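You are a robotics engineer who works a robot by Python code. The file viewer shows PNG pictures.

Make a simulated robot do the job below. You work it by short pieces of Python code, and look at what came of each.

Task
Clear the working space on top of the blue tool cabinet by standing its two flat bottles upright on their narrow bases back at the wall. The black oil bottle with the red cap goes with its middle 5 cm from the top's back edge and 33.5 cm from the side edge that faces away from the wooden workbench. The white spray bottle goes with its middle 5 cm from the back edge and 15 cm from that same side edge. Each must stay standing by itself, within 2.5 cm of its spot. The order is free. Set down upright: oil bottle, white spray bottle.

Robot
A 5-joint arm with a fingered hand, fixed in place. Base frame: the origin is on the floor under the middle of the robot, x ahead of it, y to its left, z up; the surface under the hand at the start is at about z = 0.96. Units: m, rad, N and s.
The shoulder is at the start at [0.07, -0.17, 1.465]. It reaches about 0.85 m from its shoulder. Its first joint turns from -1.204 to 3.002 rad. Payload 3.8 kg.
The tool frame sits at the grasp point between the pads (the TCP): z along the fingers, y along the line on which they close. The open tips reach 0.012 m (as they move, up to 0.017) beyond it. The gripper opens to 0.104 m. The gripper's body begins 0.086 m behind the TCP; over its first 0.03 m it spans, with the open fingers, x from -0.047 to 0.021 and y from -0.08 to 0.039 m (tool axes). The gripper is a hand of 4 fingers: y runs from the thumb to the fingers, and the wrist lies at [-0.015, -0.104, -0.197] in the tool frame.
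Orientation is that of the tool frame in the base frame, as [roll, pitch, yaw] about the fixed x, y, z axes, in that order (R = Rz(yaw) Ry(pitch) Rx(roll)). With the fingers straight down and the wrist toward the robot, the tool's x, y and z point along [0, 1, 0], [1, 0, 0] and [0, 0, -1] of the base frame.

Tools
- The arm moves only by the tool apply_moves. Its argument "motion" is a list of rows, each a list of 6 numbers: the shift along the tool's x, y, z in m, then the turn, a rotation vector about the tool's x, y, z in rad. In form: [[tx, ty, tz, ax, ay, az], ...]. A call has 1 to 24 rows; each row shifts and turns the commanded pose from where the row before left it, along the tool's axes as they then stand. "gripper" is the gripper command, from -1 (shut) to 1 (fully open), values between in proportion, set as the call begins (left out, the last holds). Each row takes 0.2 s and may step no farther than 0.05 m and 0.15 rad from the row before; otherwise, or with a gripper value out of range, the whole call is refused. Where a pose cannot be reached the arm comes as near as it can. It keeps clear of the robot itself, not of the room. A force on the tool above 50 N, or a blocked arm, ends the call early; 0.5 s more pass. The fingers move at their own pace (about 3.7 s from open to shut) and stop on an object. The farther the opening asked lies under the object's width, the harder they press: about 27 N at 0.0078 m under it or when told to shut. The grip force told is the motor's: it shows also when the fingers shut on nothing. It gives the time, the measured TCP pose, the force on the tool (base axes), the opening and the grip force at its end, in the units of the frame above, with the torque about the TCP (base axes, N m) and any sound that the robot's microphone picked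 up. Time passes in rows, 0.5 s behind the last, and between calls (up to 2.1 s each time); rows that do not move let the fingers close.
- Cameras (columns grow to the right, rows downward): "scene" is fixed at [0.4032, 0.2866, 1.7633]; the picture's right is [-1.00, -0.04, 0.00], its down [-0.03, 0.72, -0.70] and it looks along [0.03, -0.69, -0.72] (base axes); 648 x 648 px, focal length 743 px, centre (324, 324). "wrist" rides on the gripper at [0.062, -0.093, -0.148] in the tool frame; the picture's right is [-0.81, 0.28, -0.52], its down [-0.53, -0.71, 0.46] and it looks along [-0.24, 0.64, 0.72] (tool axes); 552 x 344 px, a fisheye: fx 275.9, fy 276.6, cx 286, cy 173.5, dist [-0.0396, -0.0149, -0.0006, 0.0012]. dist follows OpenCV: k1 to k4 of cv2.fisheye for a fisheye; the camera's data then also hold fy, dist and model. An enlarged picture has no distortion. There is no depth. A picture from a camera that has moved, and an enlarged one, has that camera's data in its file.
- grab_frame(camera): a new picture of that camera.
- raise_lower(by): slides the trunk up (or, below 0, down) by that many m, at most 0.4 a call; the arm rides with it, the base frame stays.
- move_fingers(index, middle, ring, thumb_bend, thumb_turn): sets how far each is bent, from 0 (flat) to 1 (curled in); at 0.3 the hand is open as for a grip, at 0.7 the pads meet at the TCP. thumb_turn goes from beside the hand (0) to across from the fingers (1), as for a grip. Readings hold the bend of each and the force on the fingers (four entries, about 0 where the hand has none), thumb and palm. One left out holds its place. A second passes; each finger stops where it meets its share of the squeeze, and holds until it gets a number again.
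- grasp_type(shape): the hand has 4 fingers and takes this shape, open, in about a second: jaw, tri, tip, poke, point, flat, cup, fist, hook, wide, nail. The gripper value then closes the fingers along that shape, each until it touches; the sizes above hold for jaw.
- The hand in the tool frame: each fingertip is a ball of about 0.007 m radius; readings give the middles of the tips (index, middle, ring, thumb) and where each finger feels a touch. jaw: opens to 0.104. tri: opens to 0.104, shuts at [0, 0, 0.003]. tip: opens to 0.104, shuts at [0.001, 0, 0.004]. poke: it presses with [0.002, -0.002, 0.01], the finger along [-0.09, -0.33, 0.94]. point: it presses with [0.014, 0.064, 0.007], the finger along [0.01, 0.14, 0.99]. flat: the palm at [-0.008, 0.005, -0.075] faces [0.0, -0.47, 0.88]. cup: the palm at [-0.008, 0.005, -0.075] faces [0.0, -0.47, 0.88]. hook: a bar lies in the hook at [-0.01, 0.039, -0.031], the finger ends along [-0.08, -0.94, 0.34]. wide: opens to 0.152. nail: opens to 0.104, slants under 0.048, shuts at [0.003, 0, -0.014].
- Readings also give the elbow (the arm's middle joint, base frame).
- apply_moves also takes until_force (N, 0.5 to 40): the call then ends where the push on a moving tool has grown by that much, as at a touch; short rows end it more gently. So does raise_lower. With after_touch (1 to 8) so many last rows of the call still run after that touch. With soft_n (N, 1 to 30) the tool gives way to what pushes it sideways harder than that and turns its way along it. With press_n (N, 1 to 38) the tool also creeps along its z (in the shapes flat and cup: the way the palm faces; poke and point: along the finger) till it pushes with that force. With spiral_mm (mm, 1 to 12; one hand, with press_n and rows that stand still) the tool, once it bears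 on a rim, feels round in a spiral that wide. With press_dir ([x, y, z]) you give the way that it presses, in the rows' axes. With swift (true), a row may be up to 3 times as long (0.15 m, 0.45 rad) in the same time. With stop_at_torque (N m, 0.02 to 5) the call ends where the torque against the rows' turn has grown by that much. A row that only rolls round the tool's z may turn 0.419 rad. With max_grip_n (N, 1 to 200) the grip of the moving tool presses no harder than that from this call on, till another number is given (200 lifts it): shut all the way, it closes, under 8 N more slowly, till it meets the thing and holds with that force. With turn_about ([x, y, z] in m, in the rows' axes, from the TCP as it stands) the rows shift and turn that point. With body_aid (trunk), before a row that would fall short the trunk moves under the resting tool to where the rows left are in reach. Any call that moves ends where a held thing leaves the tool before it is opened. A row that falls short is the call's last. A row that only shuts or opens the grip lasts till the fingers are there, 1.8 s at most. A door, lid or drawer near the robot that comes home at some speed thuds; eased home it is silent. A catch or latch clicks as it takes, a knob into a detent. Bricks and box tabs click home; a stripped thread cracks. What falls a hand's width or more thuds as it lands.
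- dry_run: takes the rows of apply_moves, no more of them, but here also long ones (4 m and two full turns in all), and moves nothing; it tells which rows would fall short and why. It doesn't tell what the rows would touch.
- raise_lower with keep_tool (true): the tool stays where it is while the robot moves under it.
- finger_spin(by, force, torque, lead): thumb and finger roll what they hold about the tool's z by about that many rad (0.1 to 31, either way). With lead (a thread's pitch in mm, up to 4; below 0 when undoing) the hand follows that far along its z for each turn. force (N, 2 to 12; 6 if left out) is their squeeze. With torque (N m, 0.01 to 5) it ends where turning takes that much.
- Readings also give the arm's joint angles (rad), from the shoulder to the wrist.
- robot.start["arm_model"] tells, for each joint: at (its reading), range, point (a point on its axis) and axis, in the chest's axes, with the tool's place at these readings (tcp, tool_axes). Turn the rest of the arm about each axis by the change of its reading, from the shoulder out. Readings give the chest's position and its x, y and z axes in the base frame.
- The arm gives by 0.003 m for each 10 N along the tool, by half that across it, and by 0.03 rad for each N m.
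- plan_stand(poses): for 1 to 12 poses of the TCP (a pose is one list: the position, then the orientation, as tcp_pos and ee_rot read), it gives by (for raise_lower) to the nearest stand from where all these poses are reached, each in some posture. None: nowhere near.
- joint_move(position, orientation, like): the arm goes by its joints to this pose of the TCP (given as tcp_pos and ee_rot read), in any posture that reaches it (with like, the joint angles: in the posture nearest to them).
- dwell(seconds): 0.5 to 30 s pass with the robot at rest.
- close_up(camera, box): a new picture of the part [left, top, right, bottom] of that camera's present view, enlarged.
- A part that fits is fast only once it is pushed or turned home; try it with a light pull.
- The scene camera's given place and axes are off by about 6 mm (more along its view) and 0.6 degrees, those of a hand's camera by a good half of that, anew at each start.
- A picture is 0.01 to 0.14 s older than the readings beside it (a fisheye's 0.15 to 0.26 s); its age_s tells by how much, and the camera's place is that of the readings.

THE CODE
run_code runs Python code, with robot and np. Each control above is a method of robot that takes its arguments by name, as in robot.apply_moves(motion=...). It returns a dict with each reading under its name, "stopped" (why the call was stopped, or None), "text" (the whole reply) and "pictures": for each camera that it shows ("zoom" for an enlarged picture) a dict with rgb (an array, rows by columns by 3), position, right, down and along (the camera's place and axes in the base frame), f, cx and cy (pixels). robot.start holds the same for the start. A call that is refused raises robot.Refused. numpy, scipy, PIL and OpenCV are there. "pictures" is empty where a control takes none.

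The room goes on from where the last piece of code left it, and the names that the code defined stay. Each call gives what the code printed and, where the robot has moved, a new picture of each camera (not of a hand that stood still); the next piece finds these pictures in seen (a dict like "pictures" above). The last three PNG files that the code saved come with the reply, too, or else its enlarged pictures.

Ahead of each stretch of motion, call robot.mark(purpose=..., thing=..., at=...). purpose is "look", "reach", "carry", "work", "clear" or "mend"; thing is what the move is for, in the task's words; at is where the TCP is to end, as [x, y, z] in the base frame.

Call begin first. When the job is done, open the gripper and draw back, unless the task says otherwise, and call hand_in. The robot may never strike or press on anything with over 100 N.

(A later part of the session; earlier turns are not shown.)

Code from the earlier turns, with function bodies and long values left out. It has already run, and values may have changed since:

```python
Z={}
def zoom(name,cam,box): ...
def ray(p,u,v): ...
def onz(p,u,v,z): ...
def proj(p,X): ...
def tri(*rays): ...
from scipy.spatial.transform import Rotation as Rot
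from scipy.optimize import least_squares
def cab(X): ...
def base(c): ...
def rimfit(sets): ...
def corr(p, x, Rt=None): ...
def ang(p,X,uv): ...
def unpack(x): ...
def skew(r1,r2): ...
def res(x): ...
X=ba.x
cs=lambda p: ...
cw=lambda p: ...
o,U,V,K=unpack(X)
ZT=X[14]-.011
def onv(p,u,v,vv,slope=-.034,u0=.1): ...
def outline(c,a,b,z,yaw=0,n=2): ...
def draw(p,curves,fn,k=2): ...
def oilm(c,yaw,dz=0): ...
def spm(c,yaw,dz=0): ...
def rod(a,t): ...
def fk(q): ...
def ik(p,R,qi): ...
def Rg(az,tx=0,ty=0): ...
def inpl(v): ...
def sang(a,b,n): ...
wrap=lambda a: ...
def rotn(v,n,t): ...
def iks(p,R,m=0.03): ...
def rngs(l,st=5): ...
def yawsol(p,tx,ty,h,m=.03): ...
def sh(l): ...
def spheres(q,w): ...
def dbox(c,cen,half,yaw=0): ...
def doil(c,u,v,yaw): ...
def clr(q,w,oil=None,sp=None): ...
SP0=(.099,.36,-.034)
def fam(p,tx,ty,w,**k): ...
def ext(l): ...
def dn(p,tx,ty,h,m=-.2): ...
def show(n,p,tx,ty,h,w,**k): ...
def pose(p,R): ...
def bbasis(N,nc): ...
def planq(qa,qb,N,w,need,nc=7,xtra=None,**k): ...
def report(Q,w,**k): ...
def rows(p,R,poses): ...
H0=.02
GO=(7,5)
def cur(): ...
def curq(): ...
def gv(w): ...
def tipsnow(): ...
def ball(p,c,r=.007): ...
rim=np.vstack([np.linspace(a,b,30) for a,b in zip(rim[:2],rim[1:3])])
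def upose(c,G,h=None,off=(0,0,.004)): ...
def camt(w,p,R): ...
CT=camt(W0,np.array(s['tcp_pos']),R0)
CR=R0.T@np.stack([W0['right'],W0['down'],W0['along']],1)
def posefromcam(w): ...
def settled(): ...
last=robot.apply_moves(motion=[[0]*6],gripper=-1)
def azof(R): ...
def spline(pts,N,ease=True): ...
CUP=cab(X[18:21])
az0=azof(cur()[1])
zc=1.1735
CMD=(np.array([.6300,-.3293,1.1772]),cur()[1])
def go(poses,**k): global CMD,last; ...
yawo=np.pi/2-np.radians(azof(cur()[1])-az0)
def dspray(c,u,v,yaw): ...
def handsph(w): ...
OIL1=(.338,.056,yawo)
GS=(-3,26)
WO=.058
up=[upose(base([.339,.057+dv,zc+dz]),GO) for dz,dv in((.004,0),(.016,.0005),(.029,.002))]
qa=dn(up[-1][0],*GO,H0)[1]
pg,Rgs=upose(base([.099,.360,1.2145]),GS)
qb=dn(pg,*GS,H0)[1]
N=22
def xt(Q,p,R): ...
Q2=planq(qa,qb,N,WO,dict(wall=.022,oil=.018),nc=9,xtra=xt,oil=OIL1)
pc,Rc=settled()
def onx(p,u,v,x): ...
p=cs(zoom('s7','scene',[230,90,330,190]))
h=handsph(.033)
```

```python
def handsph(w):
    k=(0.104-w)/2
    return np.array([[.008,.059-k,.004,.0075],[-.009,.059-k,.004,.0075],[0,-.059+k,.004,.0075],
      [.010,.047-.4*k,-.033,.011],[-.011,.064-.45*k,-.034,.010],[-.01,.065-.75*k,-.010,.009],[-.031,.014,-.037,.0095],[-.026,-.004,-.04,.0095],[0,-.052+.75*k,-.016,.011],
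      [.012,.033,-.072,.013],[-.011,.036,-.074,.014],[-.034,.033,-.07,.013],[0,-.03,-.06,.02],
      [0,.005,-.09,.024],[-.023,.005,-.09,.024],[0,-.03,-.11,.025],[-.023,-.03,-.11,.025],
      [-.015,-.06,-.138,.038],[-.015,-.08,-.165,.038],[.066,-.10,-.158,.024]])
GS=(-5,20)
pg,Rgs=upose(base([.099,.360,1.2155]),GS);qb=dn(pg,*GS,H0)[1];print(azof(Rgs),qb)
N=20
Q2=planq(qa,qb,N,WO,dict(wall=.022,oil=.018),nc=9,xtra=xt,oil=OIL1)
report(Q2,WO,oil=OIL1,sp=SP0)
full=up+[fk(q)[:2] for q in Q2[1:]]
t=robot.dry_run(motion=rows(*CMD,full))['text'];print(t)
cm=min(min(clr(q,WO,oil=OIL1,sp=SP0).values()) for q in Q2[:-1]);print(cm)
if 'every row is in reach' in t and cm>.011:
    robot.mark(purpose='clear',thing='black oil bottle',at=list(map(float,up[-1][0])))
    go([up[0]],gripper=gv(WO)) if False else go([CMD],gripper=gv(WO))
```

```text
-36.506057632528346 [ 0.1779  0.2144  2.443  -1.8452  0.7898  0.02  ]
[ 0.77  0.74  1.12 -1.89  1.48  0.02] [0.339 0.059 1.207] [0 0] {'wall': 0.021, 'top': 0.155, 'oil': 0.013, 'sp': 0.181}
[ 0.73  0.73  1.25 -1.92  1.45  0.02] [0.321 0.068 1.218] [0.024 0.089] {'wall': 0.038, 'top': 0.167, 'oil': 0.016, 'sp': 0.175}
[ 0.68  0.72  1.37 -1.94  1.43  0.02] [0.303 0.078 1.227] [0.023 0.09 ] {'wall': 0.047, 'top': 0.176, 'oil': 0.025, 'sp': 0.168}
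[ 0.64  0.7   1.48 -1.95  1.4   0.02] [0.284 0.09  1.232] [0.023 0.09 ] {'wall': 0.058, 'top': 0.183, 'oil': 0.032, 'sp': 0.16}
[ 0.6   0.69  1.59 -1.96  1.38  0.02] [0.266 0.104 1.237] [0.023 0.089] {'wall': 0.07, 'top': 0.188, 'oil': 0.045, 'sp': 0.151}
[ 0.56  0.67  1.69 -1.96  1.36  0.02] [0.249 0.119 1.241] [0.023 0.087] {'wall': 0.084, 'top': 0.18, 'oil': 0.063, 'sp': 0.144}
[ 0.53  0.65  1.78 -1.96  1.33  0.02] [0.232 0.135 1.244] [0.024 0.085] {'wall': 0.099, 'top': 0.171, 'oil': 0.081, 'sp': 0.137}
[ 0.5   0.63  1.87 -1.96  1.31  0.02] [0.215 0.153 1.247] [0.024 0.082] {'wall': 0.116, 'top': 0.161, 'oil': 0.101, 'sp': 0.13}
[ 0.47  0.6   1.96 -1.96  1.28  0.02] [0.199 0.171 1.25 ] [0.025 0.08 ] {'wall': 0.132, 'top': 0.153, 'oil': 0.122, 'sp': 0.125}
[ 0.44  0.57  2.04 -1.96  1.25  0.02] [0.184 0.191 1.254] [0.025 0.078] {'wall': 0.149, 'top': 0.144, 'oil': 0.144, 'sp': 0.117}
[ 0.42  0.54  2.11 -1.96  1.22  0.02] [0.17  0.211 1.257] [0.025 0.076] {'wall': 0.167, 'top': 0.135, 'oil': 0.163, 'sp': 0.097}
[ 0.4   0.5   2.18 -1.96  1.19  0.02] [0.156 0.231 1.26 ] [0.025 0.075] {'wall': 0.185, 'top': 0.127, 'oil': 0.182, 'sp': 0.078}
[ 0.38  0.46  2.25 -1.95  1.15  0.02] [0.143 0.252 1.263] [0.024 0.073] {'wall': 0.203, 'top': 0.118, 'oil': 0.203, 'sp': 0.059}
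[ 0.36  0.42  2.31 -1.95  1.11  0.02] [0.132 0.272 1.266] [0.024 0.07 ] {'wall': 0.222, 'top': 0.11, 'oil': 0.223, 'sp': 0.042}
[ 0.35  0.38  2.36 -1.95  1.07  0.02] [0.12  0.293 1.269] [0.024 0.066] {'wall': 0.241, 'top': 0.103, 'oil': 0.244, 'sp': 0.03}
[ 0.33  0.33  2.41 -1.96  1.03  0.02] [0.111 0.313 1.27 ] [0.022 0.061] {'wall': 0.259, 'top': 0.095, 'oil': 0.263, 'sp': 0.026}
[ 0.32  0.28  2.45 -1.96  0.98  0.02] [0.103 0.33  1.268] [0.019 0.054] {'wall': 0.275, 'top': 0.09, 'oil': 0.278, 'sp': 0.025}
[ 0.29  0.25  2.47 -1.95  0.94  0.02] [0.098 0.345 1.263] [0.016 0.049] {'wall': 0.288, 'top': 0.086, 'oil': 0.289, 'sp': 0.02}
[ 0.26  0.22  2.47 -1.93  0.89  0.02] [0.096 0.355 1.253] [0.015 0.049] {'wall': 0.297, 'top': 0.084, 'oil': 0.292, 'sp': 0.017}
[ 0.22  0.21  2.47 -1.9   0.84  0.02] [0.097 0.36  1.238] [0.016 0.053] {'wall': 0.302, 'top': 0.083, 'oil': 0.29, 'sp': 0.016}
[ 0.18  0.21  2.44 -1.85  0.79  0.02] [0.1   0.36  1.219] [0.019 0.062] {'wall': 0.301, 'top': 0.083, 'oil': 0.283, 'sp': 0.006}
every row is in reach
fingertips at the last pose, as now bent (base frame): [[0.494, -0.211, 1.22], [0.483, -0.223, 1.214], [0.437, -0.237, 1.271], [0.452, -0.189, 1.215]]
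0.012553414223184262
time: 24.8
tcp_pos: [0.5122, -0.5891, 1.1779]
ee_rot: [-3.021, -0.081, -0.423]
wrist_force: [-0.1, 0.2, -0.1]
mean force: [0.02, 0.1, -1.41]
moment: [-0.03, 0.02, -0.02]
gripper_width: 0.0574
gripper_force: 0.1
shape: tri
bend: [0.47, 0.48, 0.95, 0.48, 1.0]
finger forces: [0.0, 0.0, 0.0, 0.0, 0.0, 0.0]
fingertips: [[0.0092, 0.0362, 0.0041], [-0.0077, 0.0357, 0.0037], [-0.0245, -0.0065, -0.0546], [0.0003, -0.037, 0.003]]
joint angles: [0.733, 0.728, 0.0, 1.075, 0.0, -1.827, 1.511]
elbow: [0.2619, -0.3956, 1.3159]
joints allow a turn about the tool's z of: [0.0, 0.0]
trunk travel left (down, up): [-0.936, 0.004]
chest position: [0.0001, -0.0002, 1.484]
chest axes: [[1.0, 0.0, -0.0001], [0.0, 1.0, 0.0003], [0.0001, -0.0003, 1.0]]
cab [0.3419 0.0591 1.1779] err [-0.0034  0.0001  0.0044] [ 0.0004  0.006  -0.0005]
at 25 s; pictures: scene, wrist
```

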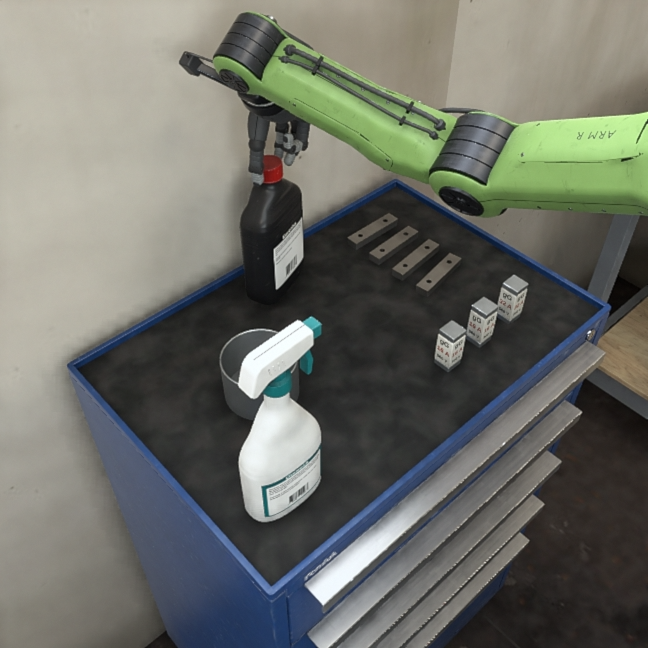

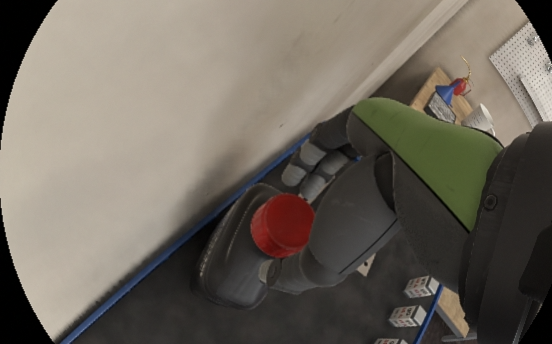

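```python
import re,json
def cmdfix():
    global CMD
    t=robot.dry_run(motion=[[0]*6])['text'];T=np.array(json.loads(t[t.index('[['):]))
    d=(T-(CMD[0]+np.array(last['fingertips'])@CMD[1].T)).mean(0);print('cmd offset',d,'settled',settled()[0]-CMD[0]);return d
cmdfix()
p=cs(zoom('s8','scene',[180,135,360,315]));draw(p,oilm((.338,.058),yawo,0)+[rim],'a.png')
p=cw(zoom('w8','wrist',[160,160,330,330]));draw(p,oilm((.338,.058),yawo,0)[2:3]+[rim[36:]],'b.png')
```

```text
cmd offset [-0.0004  0.0004 -0.0002] settled [-0.0016  0.0006  0.0034]
s8 (648, 648, 3) {'position': array([0.4032, 0.2866, 1.7633]), 'right': array([-0.9991, -0.0419,  0.    ]), 'down': array([-0.0301,  0.7183, -0.6951]), 'along': array([ 0.0292, -0.6945, -0.7189]), 'f': 2676.1, 'cx': 518.4, 'cy': 680.4, 'age_s': 0.096}
w8 (552, 552, 3) {'position': array([ 0.5888, -0.542 ,  1.3364]), 'right': array([-0.9087,  0.0419,  0.4152]), 'down': array([-0.1441,  0.9022, -0.4064]), 'along': array([-0.3917, -0.4292, -0.8139]), 'f': 713.5, 'cx': 417.6, 'cy': 37.7, 'age_s': 0.194}
at 25 s; pictures: scene, wrist, a.png, b.png
```

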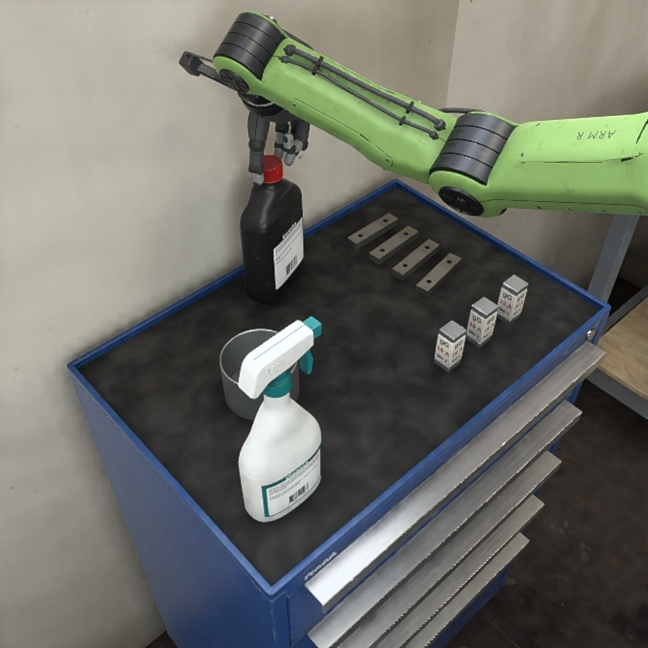

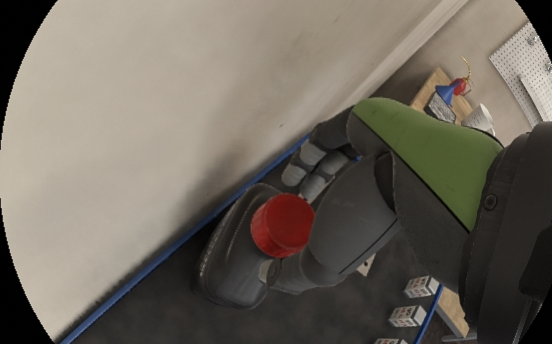

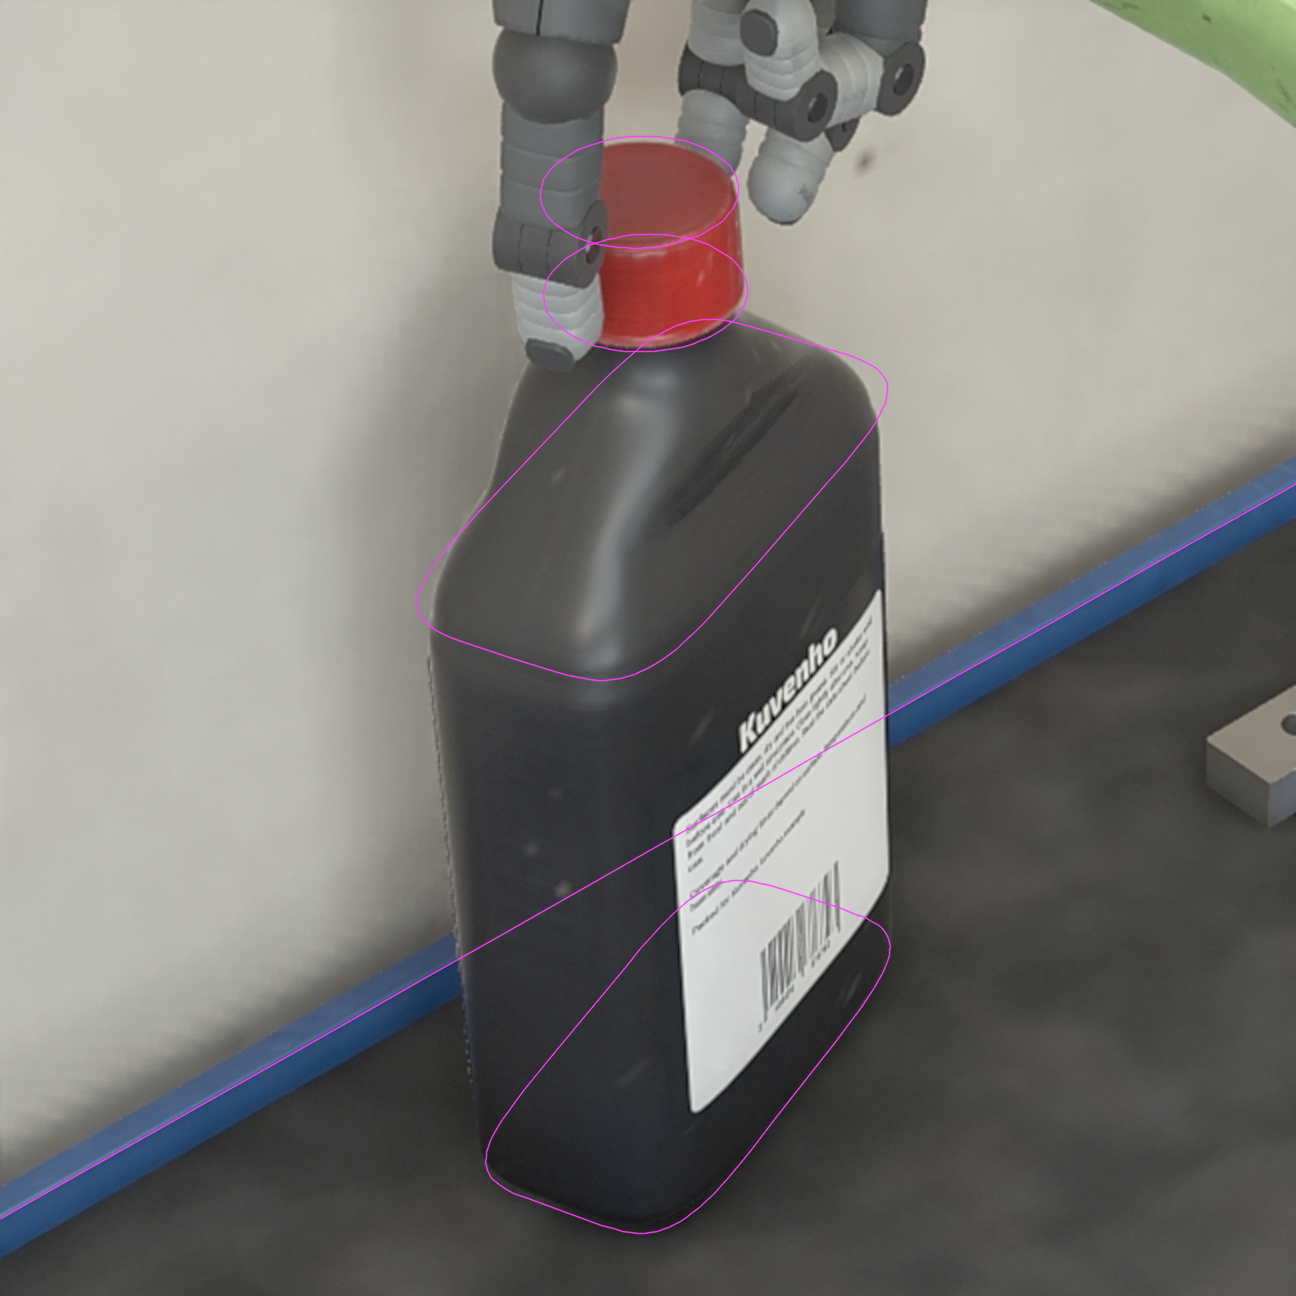

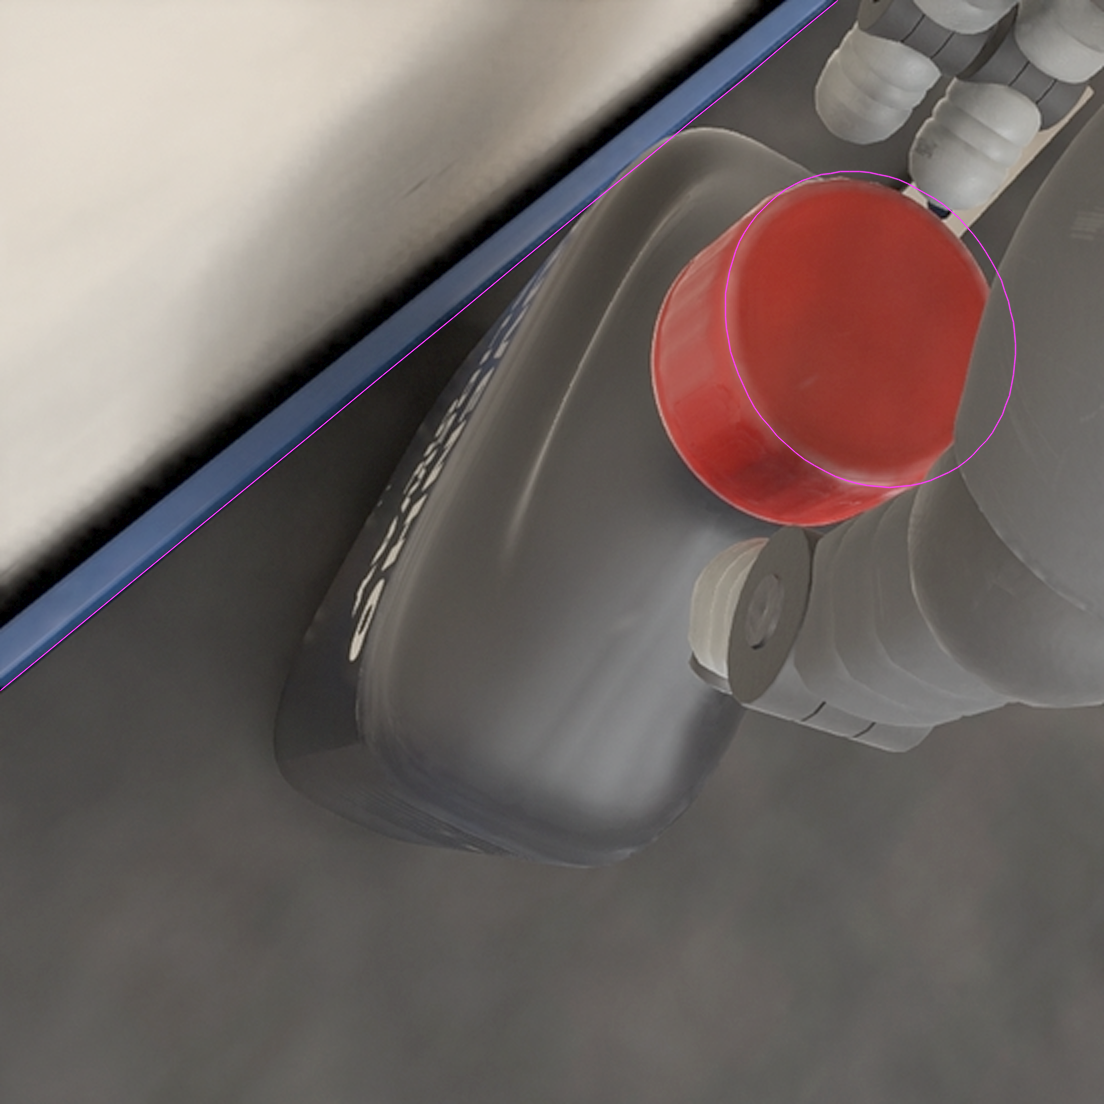

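```python
robot.mark(purpose='reach',thing='white spray bottle',at=list(map(float,pg)))
go(full[:3+15])
```

```text
time: 28.9
tcp_pos: [0.4978, -0.2464, 1.2707]
ee_rot: [3.034, -0.443, 0.748]
wrist_force: [0.6, -0.8, 0.1]
moment: [0.0, 0.02, -0.02]
gripper_width: 0.0574
gripper_force: 0.0
shape: tri
bend: [0.47, 0.48, 0.95, 0.48, 1.0]
finger forces: [0.0, 0.0, 0.0, 0.0, 0.0, 0.0]
fingertips: [[0.0092, 0.0362, 0.0041], [-0.0077, 0.0357, 0.0037], [-0.0245, -0.0065, -0.0546], [0.0003, -0.037, 0.003]]
joint angles: [0.339, 0.328, 0.0, 2.409, 0.0, -1.957, 1.021]
elbow: [0.2033, -0.2801, 1.1886]
joints allow a turn about the tool's z of: [0.0, 0.0]
trunk travel left (down, up): [-0.936, 0.004]
chest position: [-0.0003, 0.0007, 1.484]
chest axes: [[1.0, 0.0, 0.0002], [0.0, 1.0, -0.0003], [-0.0002, 0.0003, 1.0]]
cab [0.1102 0.312  1.2707] err [ 0.001  -0.0003  0.0009] [-0.0015 -0.001   0.0031]
at 29 s; pictures: scene, wrist
```

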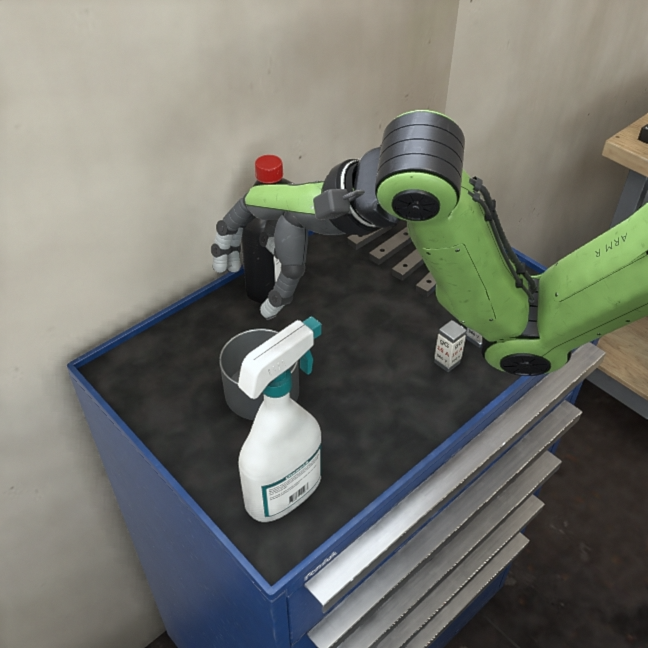

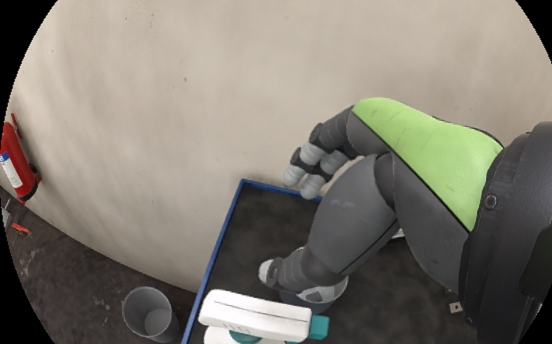

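```python
p=cw(zoom('w9','wrist',[185,194,335,344]))
seam=base([[.0726,.3609,1.2294],[.1398,.3586,1.2294]]);print(proj(p,seam)*2)
draw(p,[seam,rim[:45]]+[ball(p,t) for t in tipsnow()[[3]]],'b.png')
p=cs(zoom('s9','scene',[190,240,350,400]));draw(p,[seam]+[ball(p,t) for t in tipsnow()[[0,1,3]]],'a.png')
```

```text
w9 (552, 552, 3) {'position': array([ 0.4218, -0.1676,  1.4201]), 'right': array([-0.5601, -0.8154,  0.1463]), 'down': array([-0.6355,  0.3096, -0.7073]), 'along': array([ 0.5313, -0.4891, -0.6916]), 'f': 784.1, 'cx': 373.8, 'cy': -58.7, 'age_s': 0.193}
[[310.5577 638.902 ]
 [900.3283 766.2077]]
s9 (648, 648, 3) {'position': array([0.4032, 0.2866, 1.7633]), 'right': array([-0.9991, -0.0419,  0.    ]), 'down': array([-0.0301,  0.7183, -0.6951]), 'along': array([ 0.0292, -0.6945, -0.7189]), 'f': 3010.6, 'cx': 542.7, 'cy': 340.2, 'age_s': 0.063}
at 29 s; pictures: b.png, a.png
```

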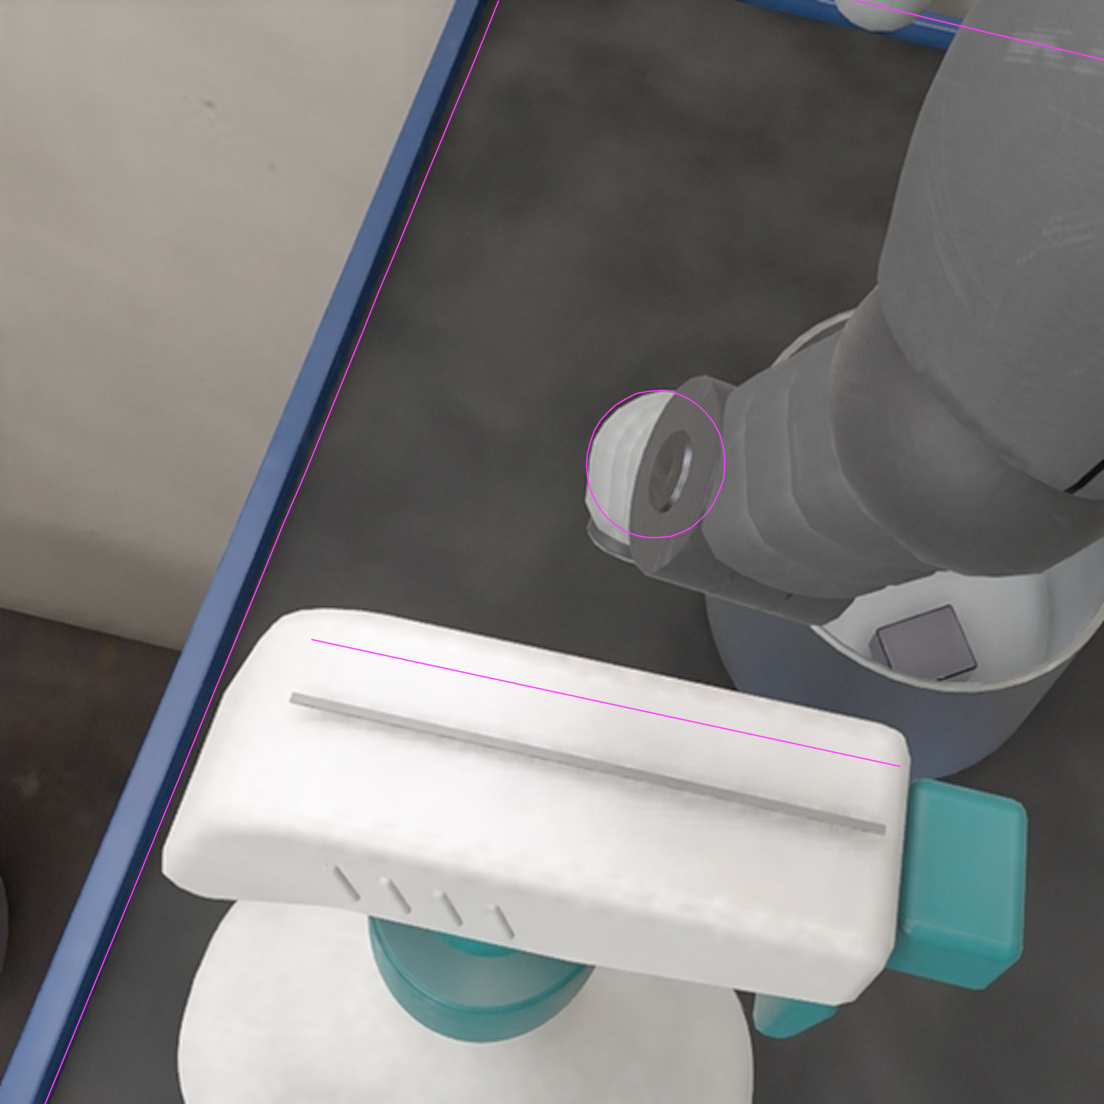

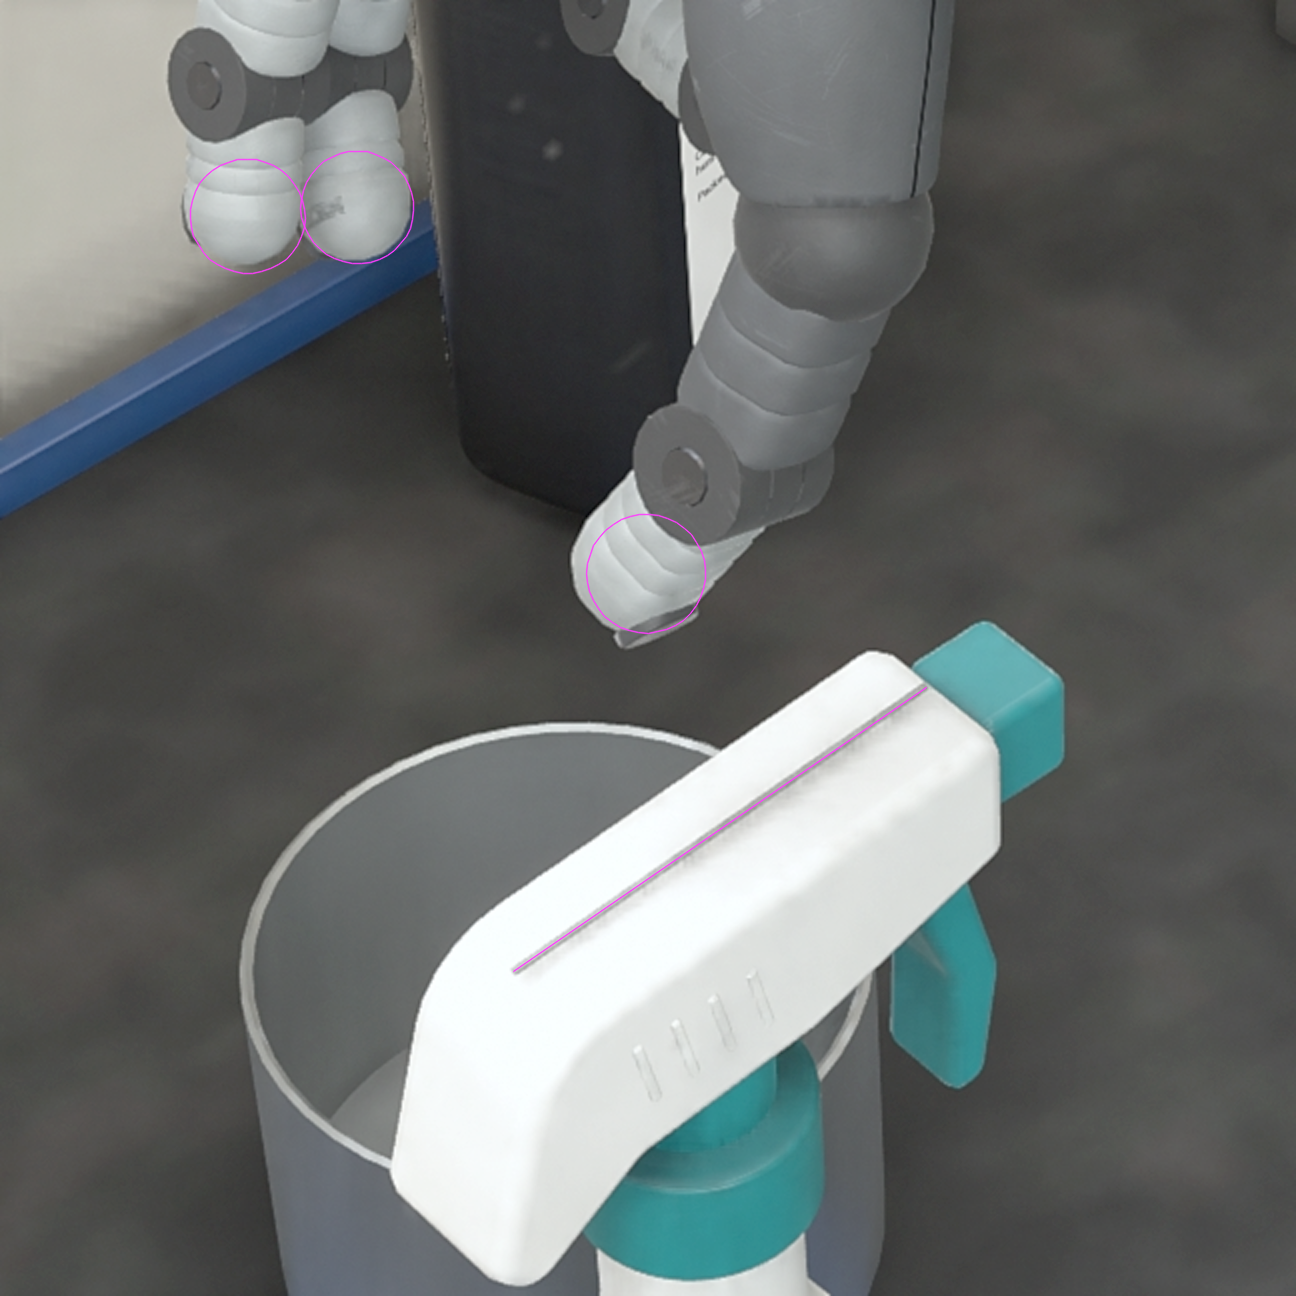

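```python
for a,b in(((335,647),(291,697)),((935,233),(885,829))):
    Xs,e=tri(ray(cs(Z['head']),a[0]/2,a[1]/2),ray(cw(Z['w9']),b[0]/2,b[1]/2));print(cab(Xs),e)
cmdfix()
p=cw(zoom('w10','wrist',[180,150,340,310]));print(proj(p,K['BL'])*2)
draw(p,[seam,rim[:45],outline(CUP,.0518,.0518,1.031)]+[ball(p,t) for t in tipsnow()[[0,1,3]]],'b.png')
p=cs(zoom('s10','scene',[175,310,395,530]))
draw(p,[outline((.097,.362),.050,.025,ZT,-.034,2.6),outline((.097,.362),.053,.028,ZT+.008,-.034,2.6),outline((.097,.362),.053,.028,1.06,-.034,2.6),outline((.097,.362),.0158,.0158,1.189),outline((.097,.362),.0158,.0158,1.172),base([[.097,.362,ZT],[.097,.362,1.233]])],'a.png')
```

```text
[0.072  0.3658 1.2325] [np.float64(0.002478413058353247), np.float64(0.002478413058353082)]
[0.1361 0.366  1.2372] [np.float64(0.002015952155521996), np.float64(0.0020159521555220355)]
cmd offset [-0.0004 -0.0002 -0.0001] settled [-0.001   0.0015  0.0026]
w10 (552, 552, 3) {'position': array([ 0.4218, -0.1676,  1.4201]), 'right': array([-0.5601, -0.8154,  0.1463]), 'down': array([-0.6355,  0.3096, -0.7073]), 'along': array([ 0.5313, -0.4891, -0.6916]), 'f': 817.9, 'cx': 371.9, 'cy': 73.8, 'age_s': 0.193}
[[516.9971 189.7408]]
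s10 (648, 648, 3) {'position': array([0.4032, 0.2866, 1.7633]), 'right': array([-0.9991, -0.0419,  0.    ]), 'down': array([-0.0301,  0.7183, -0.6951]), 'along': array([ 0.0292, -0.6945, -0.7189]), 'f': 2189.5, 'cx': 438.9, 'cy': 41.2, 'age_s': 0.063}
at 29 s; pictures: scene, wrist, b.png, a.png
```

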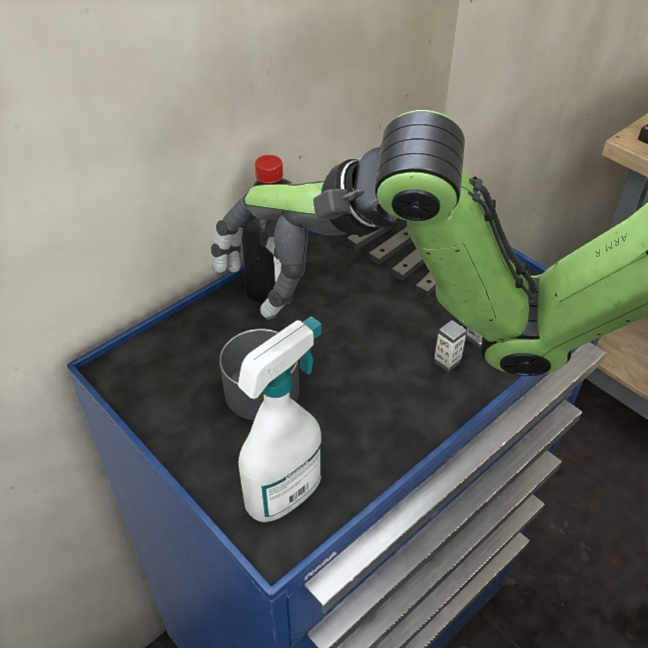

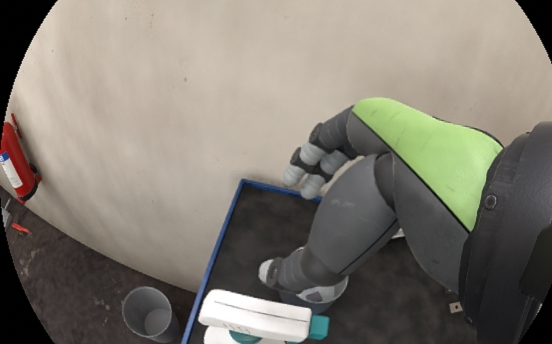

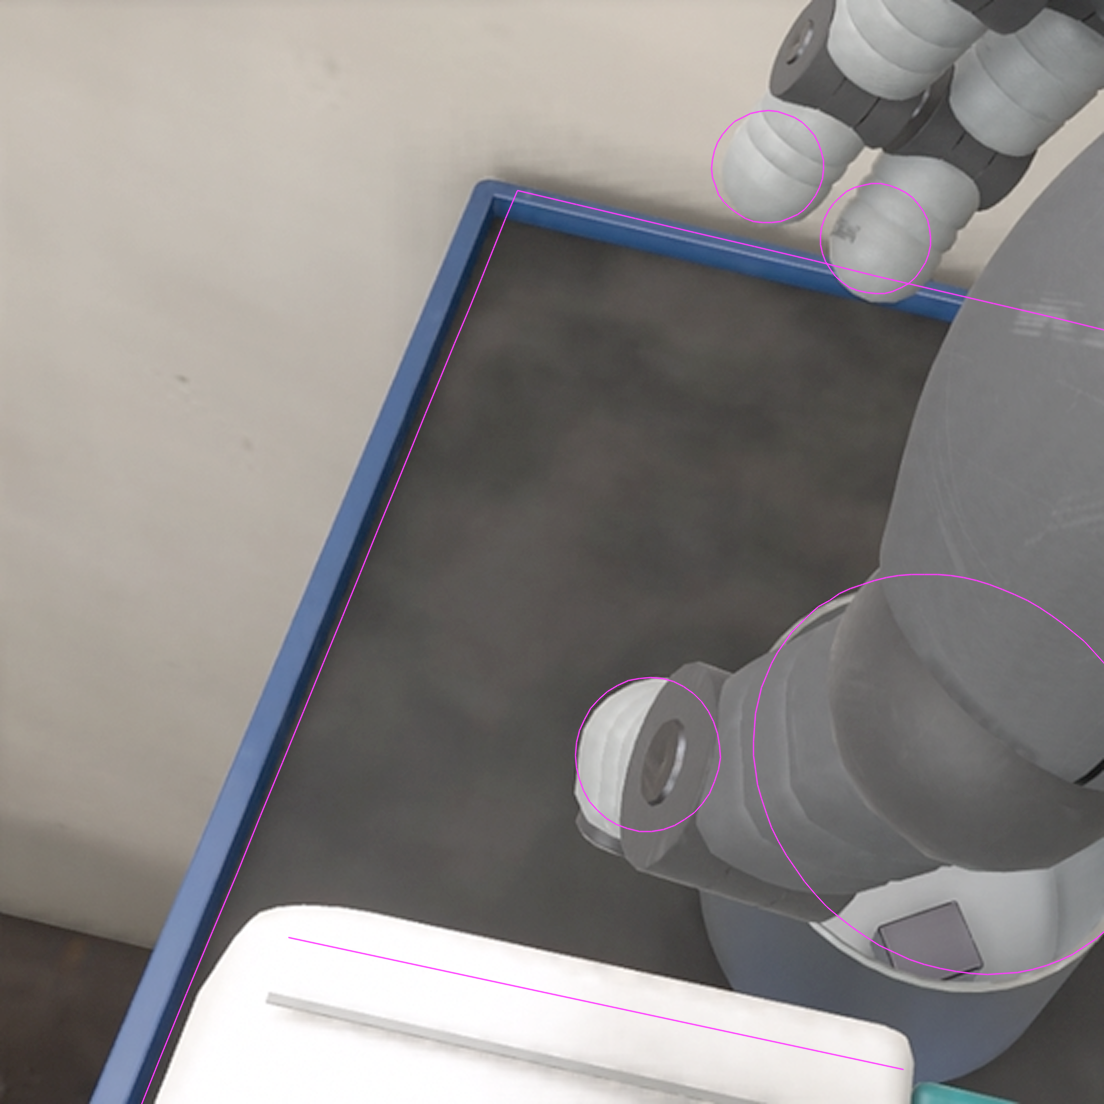

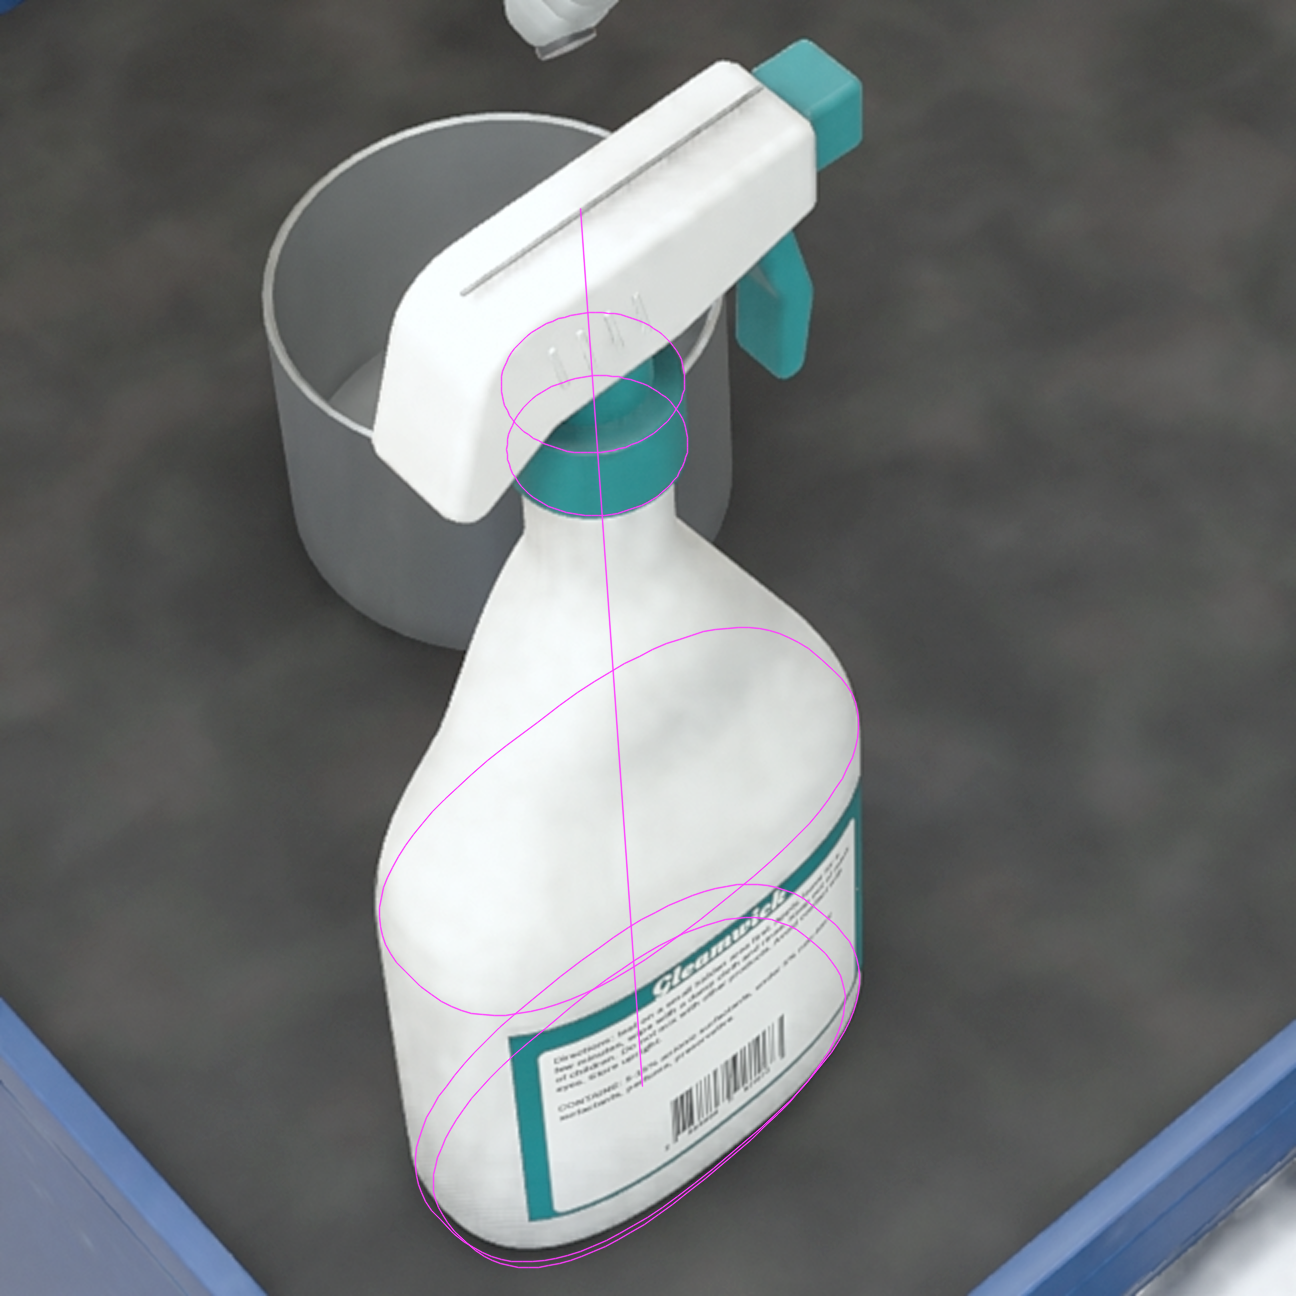

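```python
def fit(x):
    p=corr(cw(Z['w10']),x[:6]);p9=corr(cw(Z['w9']),x[:6])
    r=[x[:3]/.002,x[3:6]/.007,ang(p,K['BL'],(493/2,197/2))/.001]
    r.append([(cab(onz(p,u/2,v/2,X[14]))[0]-.0075)/.0007 for u,v in[(125,1100),(330,600)]])
    r.append([(cab(onz(p,u/2,v/2,X[14]))[1]-.0075)/.0007 for u,v in[(940,296),(700,243)]])
    r.append([(np.linalg.norm(cab(onz(p,u/2,v/2,1.031))[:2]-CUP[:2])-.0518)/.001 for u,v in[(980,992),(812,924),(1100,950),(800,626),(880,974)]])
    for a,b in(((335,647),(291,697)),((935,233),(885,829))):
        r.append(ang(p9,onz(cs(Z['head']),a[0]/2,a[1]/2,x[6]),np.array(b)/2)/.004)
    return np.concatenate(r)
r=least_squares(fit,np.r_[np.zeros(6),1.23],x_scale=.01);print(r.x,r.fun.round(1),np.sqrt(np.diag(np.linalg.inv(r.jac.T@r.jac))))
print([cab(onz(cs(Z['head']),a[0]/2,a[1]/2,r.x[6])) for a in((335,647),(935,233))])
p=corr(cw(Z['w10']),r.x[:6])
for i,a,b in((0,(243,208),(777,169)),(1,(357,202),(884,246)),(3,(637,570),(648,756))):
    Xt,e=tri(ray(cs(Z['s9']),a[0]/2,a[1]/2),ray(p,b[0]/2,b[1]/2));print(cab(Xt),e[0],cab(CMD[0]+CMD[1]@last['fingertips'][i]))
```

```text
[ 0.0008 -0.0036  0.0062 -0.0037  0.0111  0.0062  1.2283] [ 0.4 -1.8  3.1 -0.5  1.6  0.9  0.2 -1.   0.7 -1.1 -0.3 -1.6  0.  -0.2 -0.5  1.5 -1.2  0.3  0.7  0.9  0.2  0.4 -1.3  0.5] [0.0014 0.0011 0.0011 0.002  0.0024 0.0028 0.0014]
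[array([0.0732, 0.3601, 1.2283]), array([0.1405, 0.3578, 1.2283])]
[0.1064 0.2685 1.2709] 0.0012710901860575805 [0.1037 0.2761 1.2735]
[0.122  0.2703 1.2636] 0.0011699435770533377 [0.1191 0.2773 1.2666]
[0.1076 0.3418 1.2599] 0.0014495792320456278 [0.106  0.3492 1.2637]
at 29 s; pictures: none, as the robot has not moved
```

```python
(pa,Ra),(pb,Rb)=full[16],full[17]
Ca,Cb=Ra@CR,Rb@CR
print('one row back, camera axes',Cb.T@((pa+Ra@CT)-(pb+Rb@CT)),Rot.from_matrix(Cb.T@Ca).as_rotvec())
w=Z['w10'];Cw=np.stack([w['right'],w['down'],w['along']],1)
d=np.r_[Cb.T@(w['position']-(pb+Rb@CT)),Rot.from_matrix(Cb.T@Cw).as_rotvec()]
print('reported - commanded',d,'fit - commanded',d+r.x[:6])
pj,Rj,_,_=fk(curq());print('joints - commanded',cab(pj)-cab(pb),Rot.from_matrix(Cb.T@Rj@CR).as_rotvec())
```

```text
one row back, camera axes [ 0.0045 -0.0127  0.0155] [-0.0133  0.0523  0.0283]
reported - commanded [-0.0003  0.0002 -0.0032  0.0049 -0.0002 -0.003 ] fit - commanded [ 0.0005 -0.0034  0.003   0.0013  0.0108  0.0032]
joints - commanded [-0.0008 -0.001   0.0015] [ 0.0038 -0.0008 -0.0024]
at 29 s; pictures: none, as the robot has not moved
```

```python
zs=1.214;SPC=np.array([.0995,.3595])
fin=upose(base([*SPC,zs]),GS)
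go(full[18:22]+[upose(base([*SPC,zs+.007]),GS),fin])
print(cab(tipsnow()))
```

```text
time: 30.4
tcp_pos: [0.4707, -0.2047, 1.2175]
ee_rot: [3.052, -0.343, 0.964]
wrist_force: [0.6, 0.0, -0.1]
moment: [0.01, 0.02, -0.01]
gripper_width: 0.0574
gripper_force: 0.0
shape: tri
bend: [0.47, 0.48, 0.95, 0.48, 1.0]
finger forces: [0.0, 0.0, 0.1, 0.0, 0.0, 0.0]
fingertips: [[0.0092, 0.0362, 0.0041], [-0.0077, 0.0357, 0.0037], [-0.0245, -0.0065, -0.0546], [0.0003, -0.037, 0.003]]
joint angles: [0.18, 0.215, 0.0, 2.438, 0.0, -1.847, 0.789]
elbow: [0.1596, -0.2455, 1.163]
joints allow a turn about the tool's z of: [0.0, 0.0]
trunk travel left (down, up): [-0.936, 0.004]
chest position: [0.0, -0.0002, 1.484]
chest axes: [[1.0, 0.0, 0.0], [0.0, 1.0, 0.0004], [0.0, -0.0004, 1.0]]
cab [0.0999 0.3607 1.2175] err [-0.0001  0.0014 -0.0002] [-0.0021  0.0052  0.0017]
[[0.0846 0.3264 1.2198]
 [0.1005 0.3241 1.2144]
 [0.1425 0.3645 1.2599]
 [0.1041 0.3971 1.2117]]
at 30 s; pictures: scene, wrist
```

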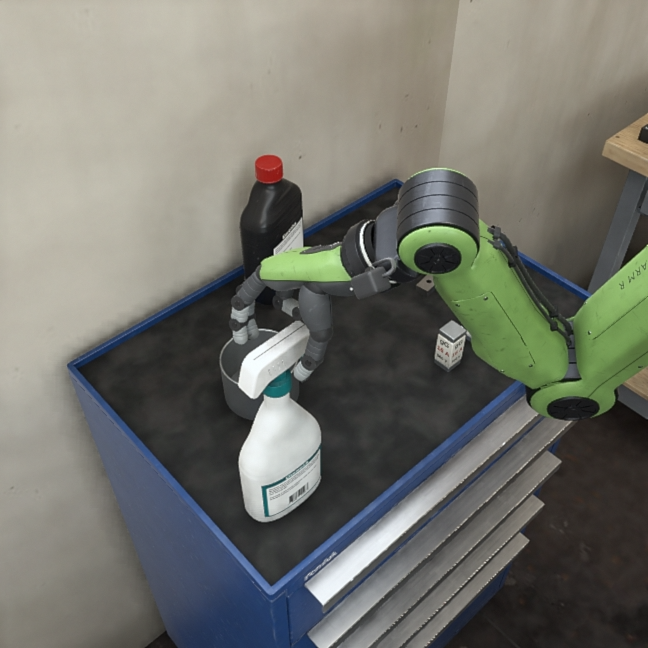

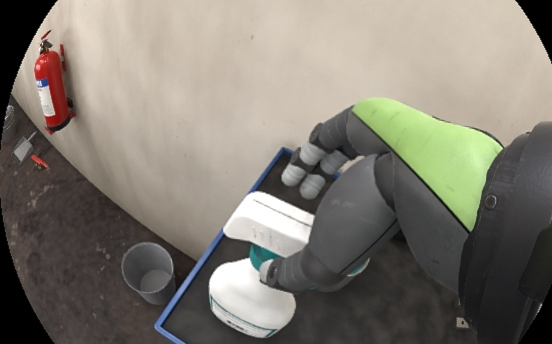

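```python
p=cw(zoom('w11','wrist',[200,140,360,300]));print(proj(p,seam)*2)
draw(p,[seam,rim[:45]]+[ball(p,t) for t in tipsnow()[[0,1,3]]],'b.png')
p=cs(zoom('s11','scene',[210,270,350,410]));draw(p,[seam]+[ball(p,t) for t in tipsnow()[[0,1,3]]],'a.png')
```

```text
w11 (552, 552, 3) {'position': array([ 0.3912, -0.1364,  1.3697]), 'right': array([-0.352 , -0.9065,  0.2332]), 'down': array([-0.736 ,  0.1142, -0.6673]), 'along': array([ 0.5783, -0.4064, -0.7074]), 'f': 842.3, 'cx': 298.2, 'cy': 110.2, 'age_s': 0.197}
[[ 398.9898  352.0531]
 [1000.6642  639.6223]]
s11 (648, 648, 3) {'position': array([0.4032, 0.2866, 1.7633]), 'right': array([-0.9991, -0.0419,  0.    ]), 'down': array([-0.0301,  0.7183, -0.6951]), 'along': array([ 0.0292, -0.6945, -0.7189]), 'f': 3440.6, 'cx': 527.7, 'cy': 249.9, 'age_s': 0.1}
at 30 s; pictures: b.png, a.png
```

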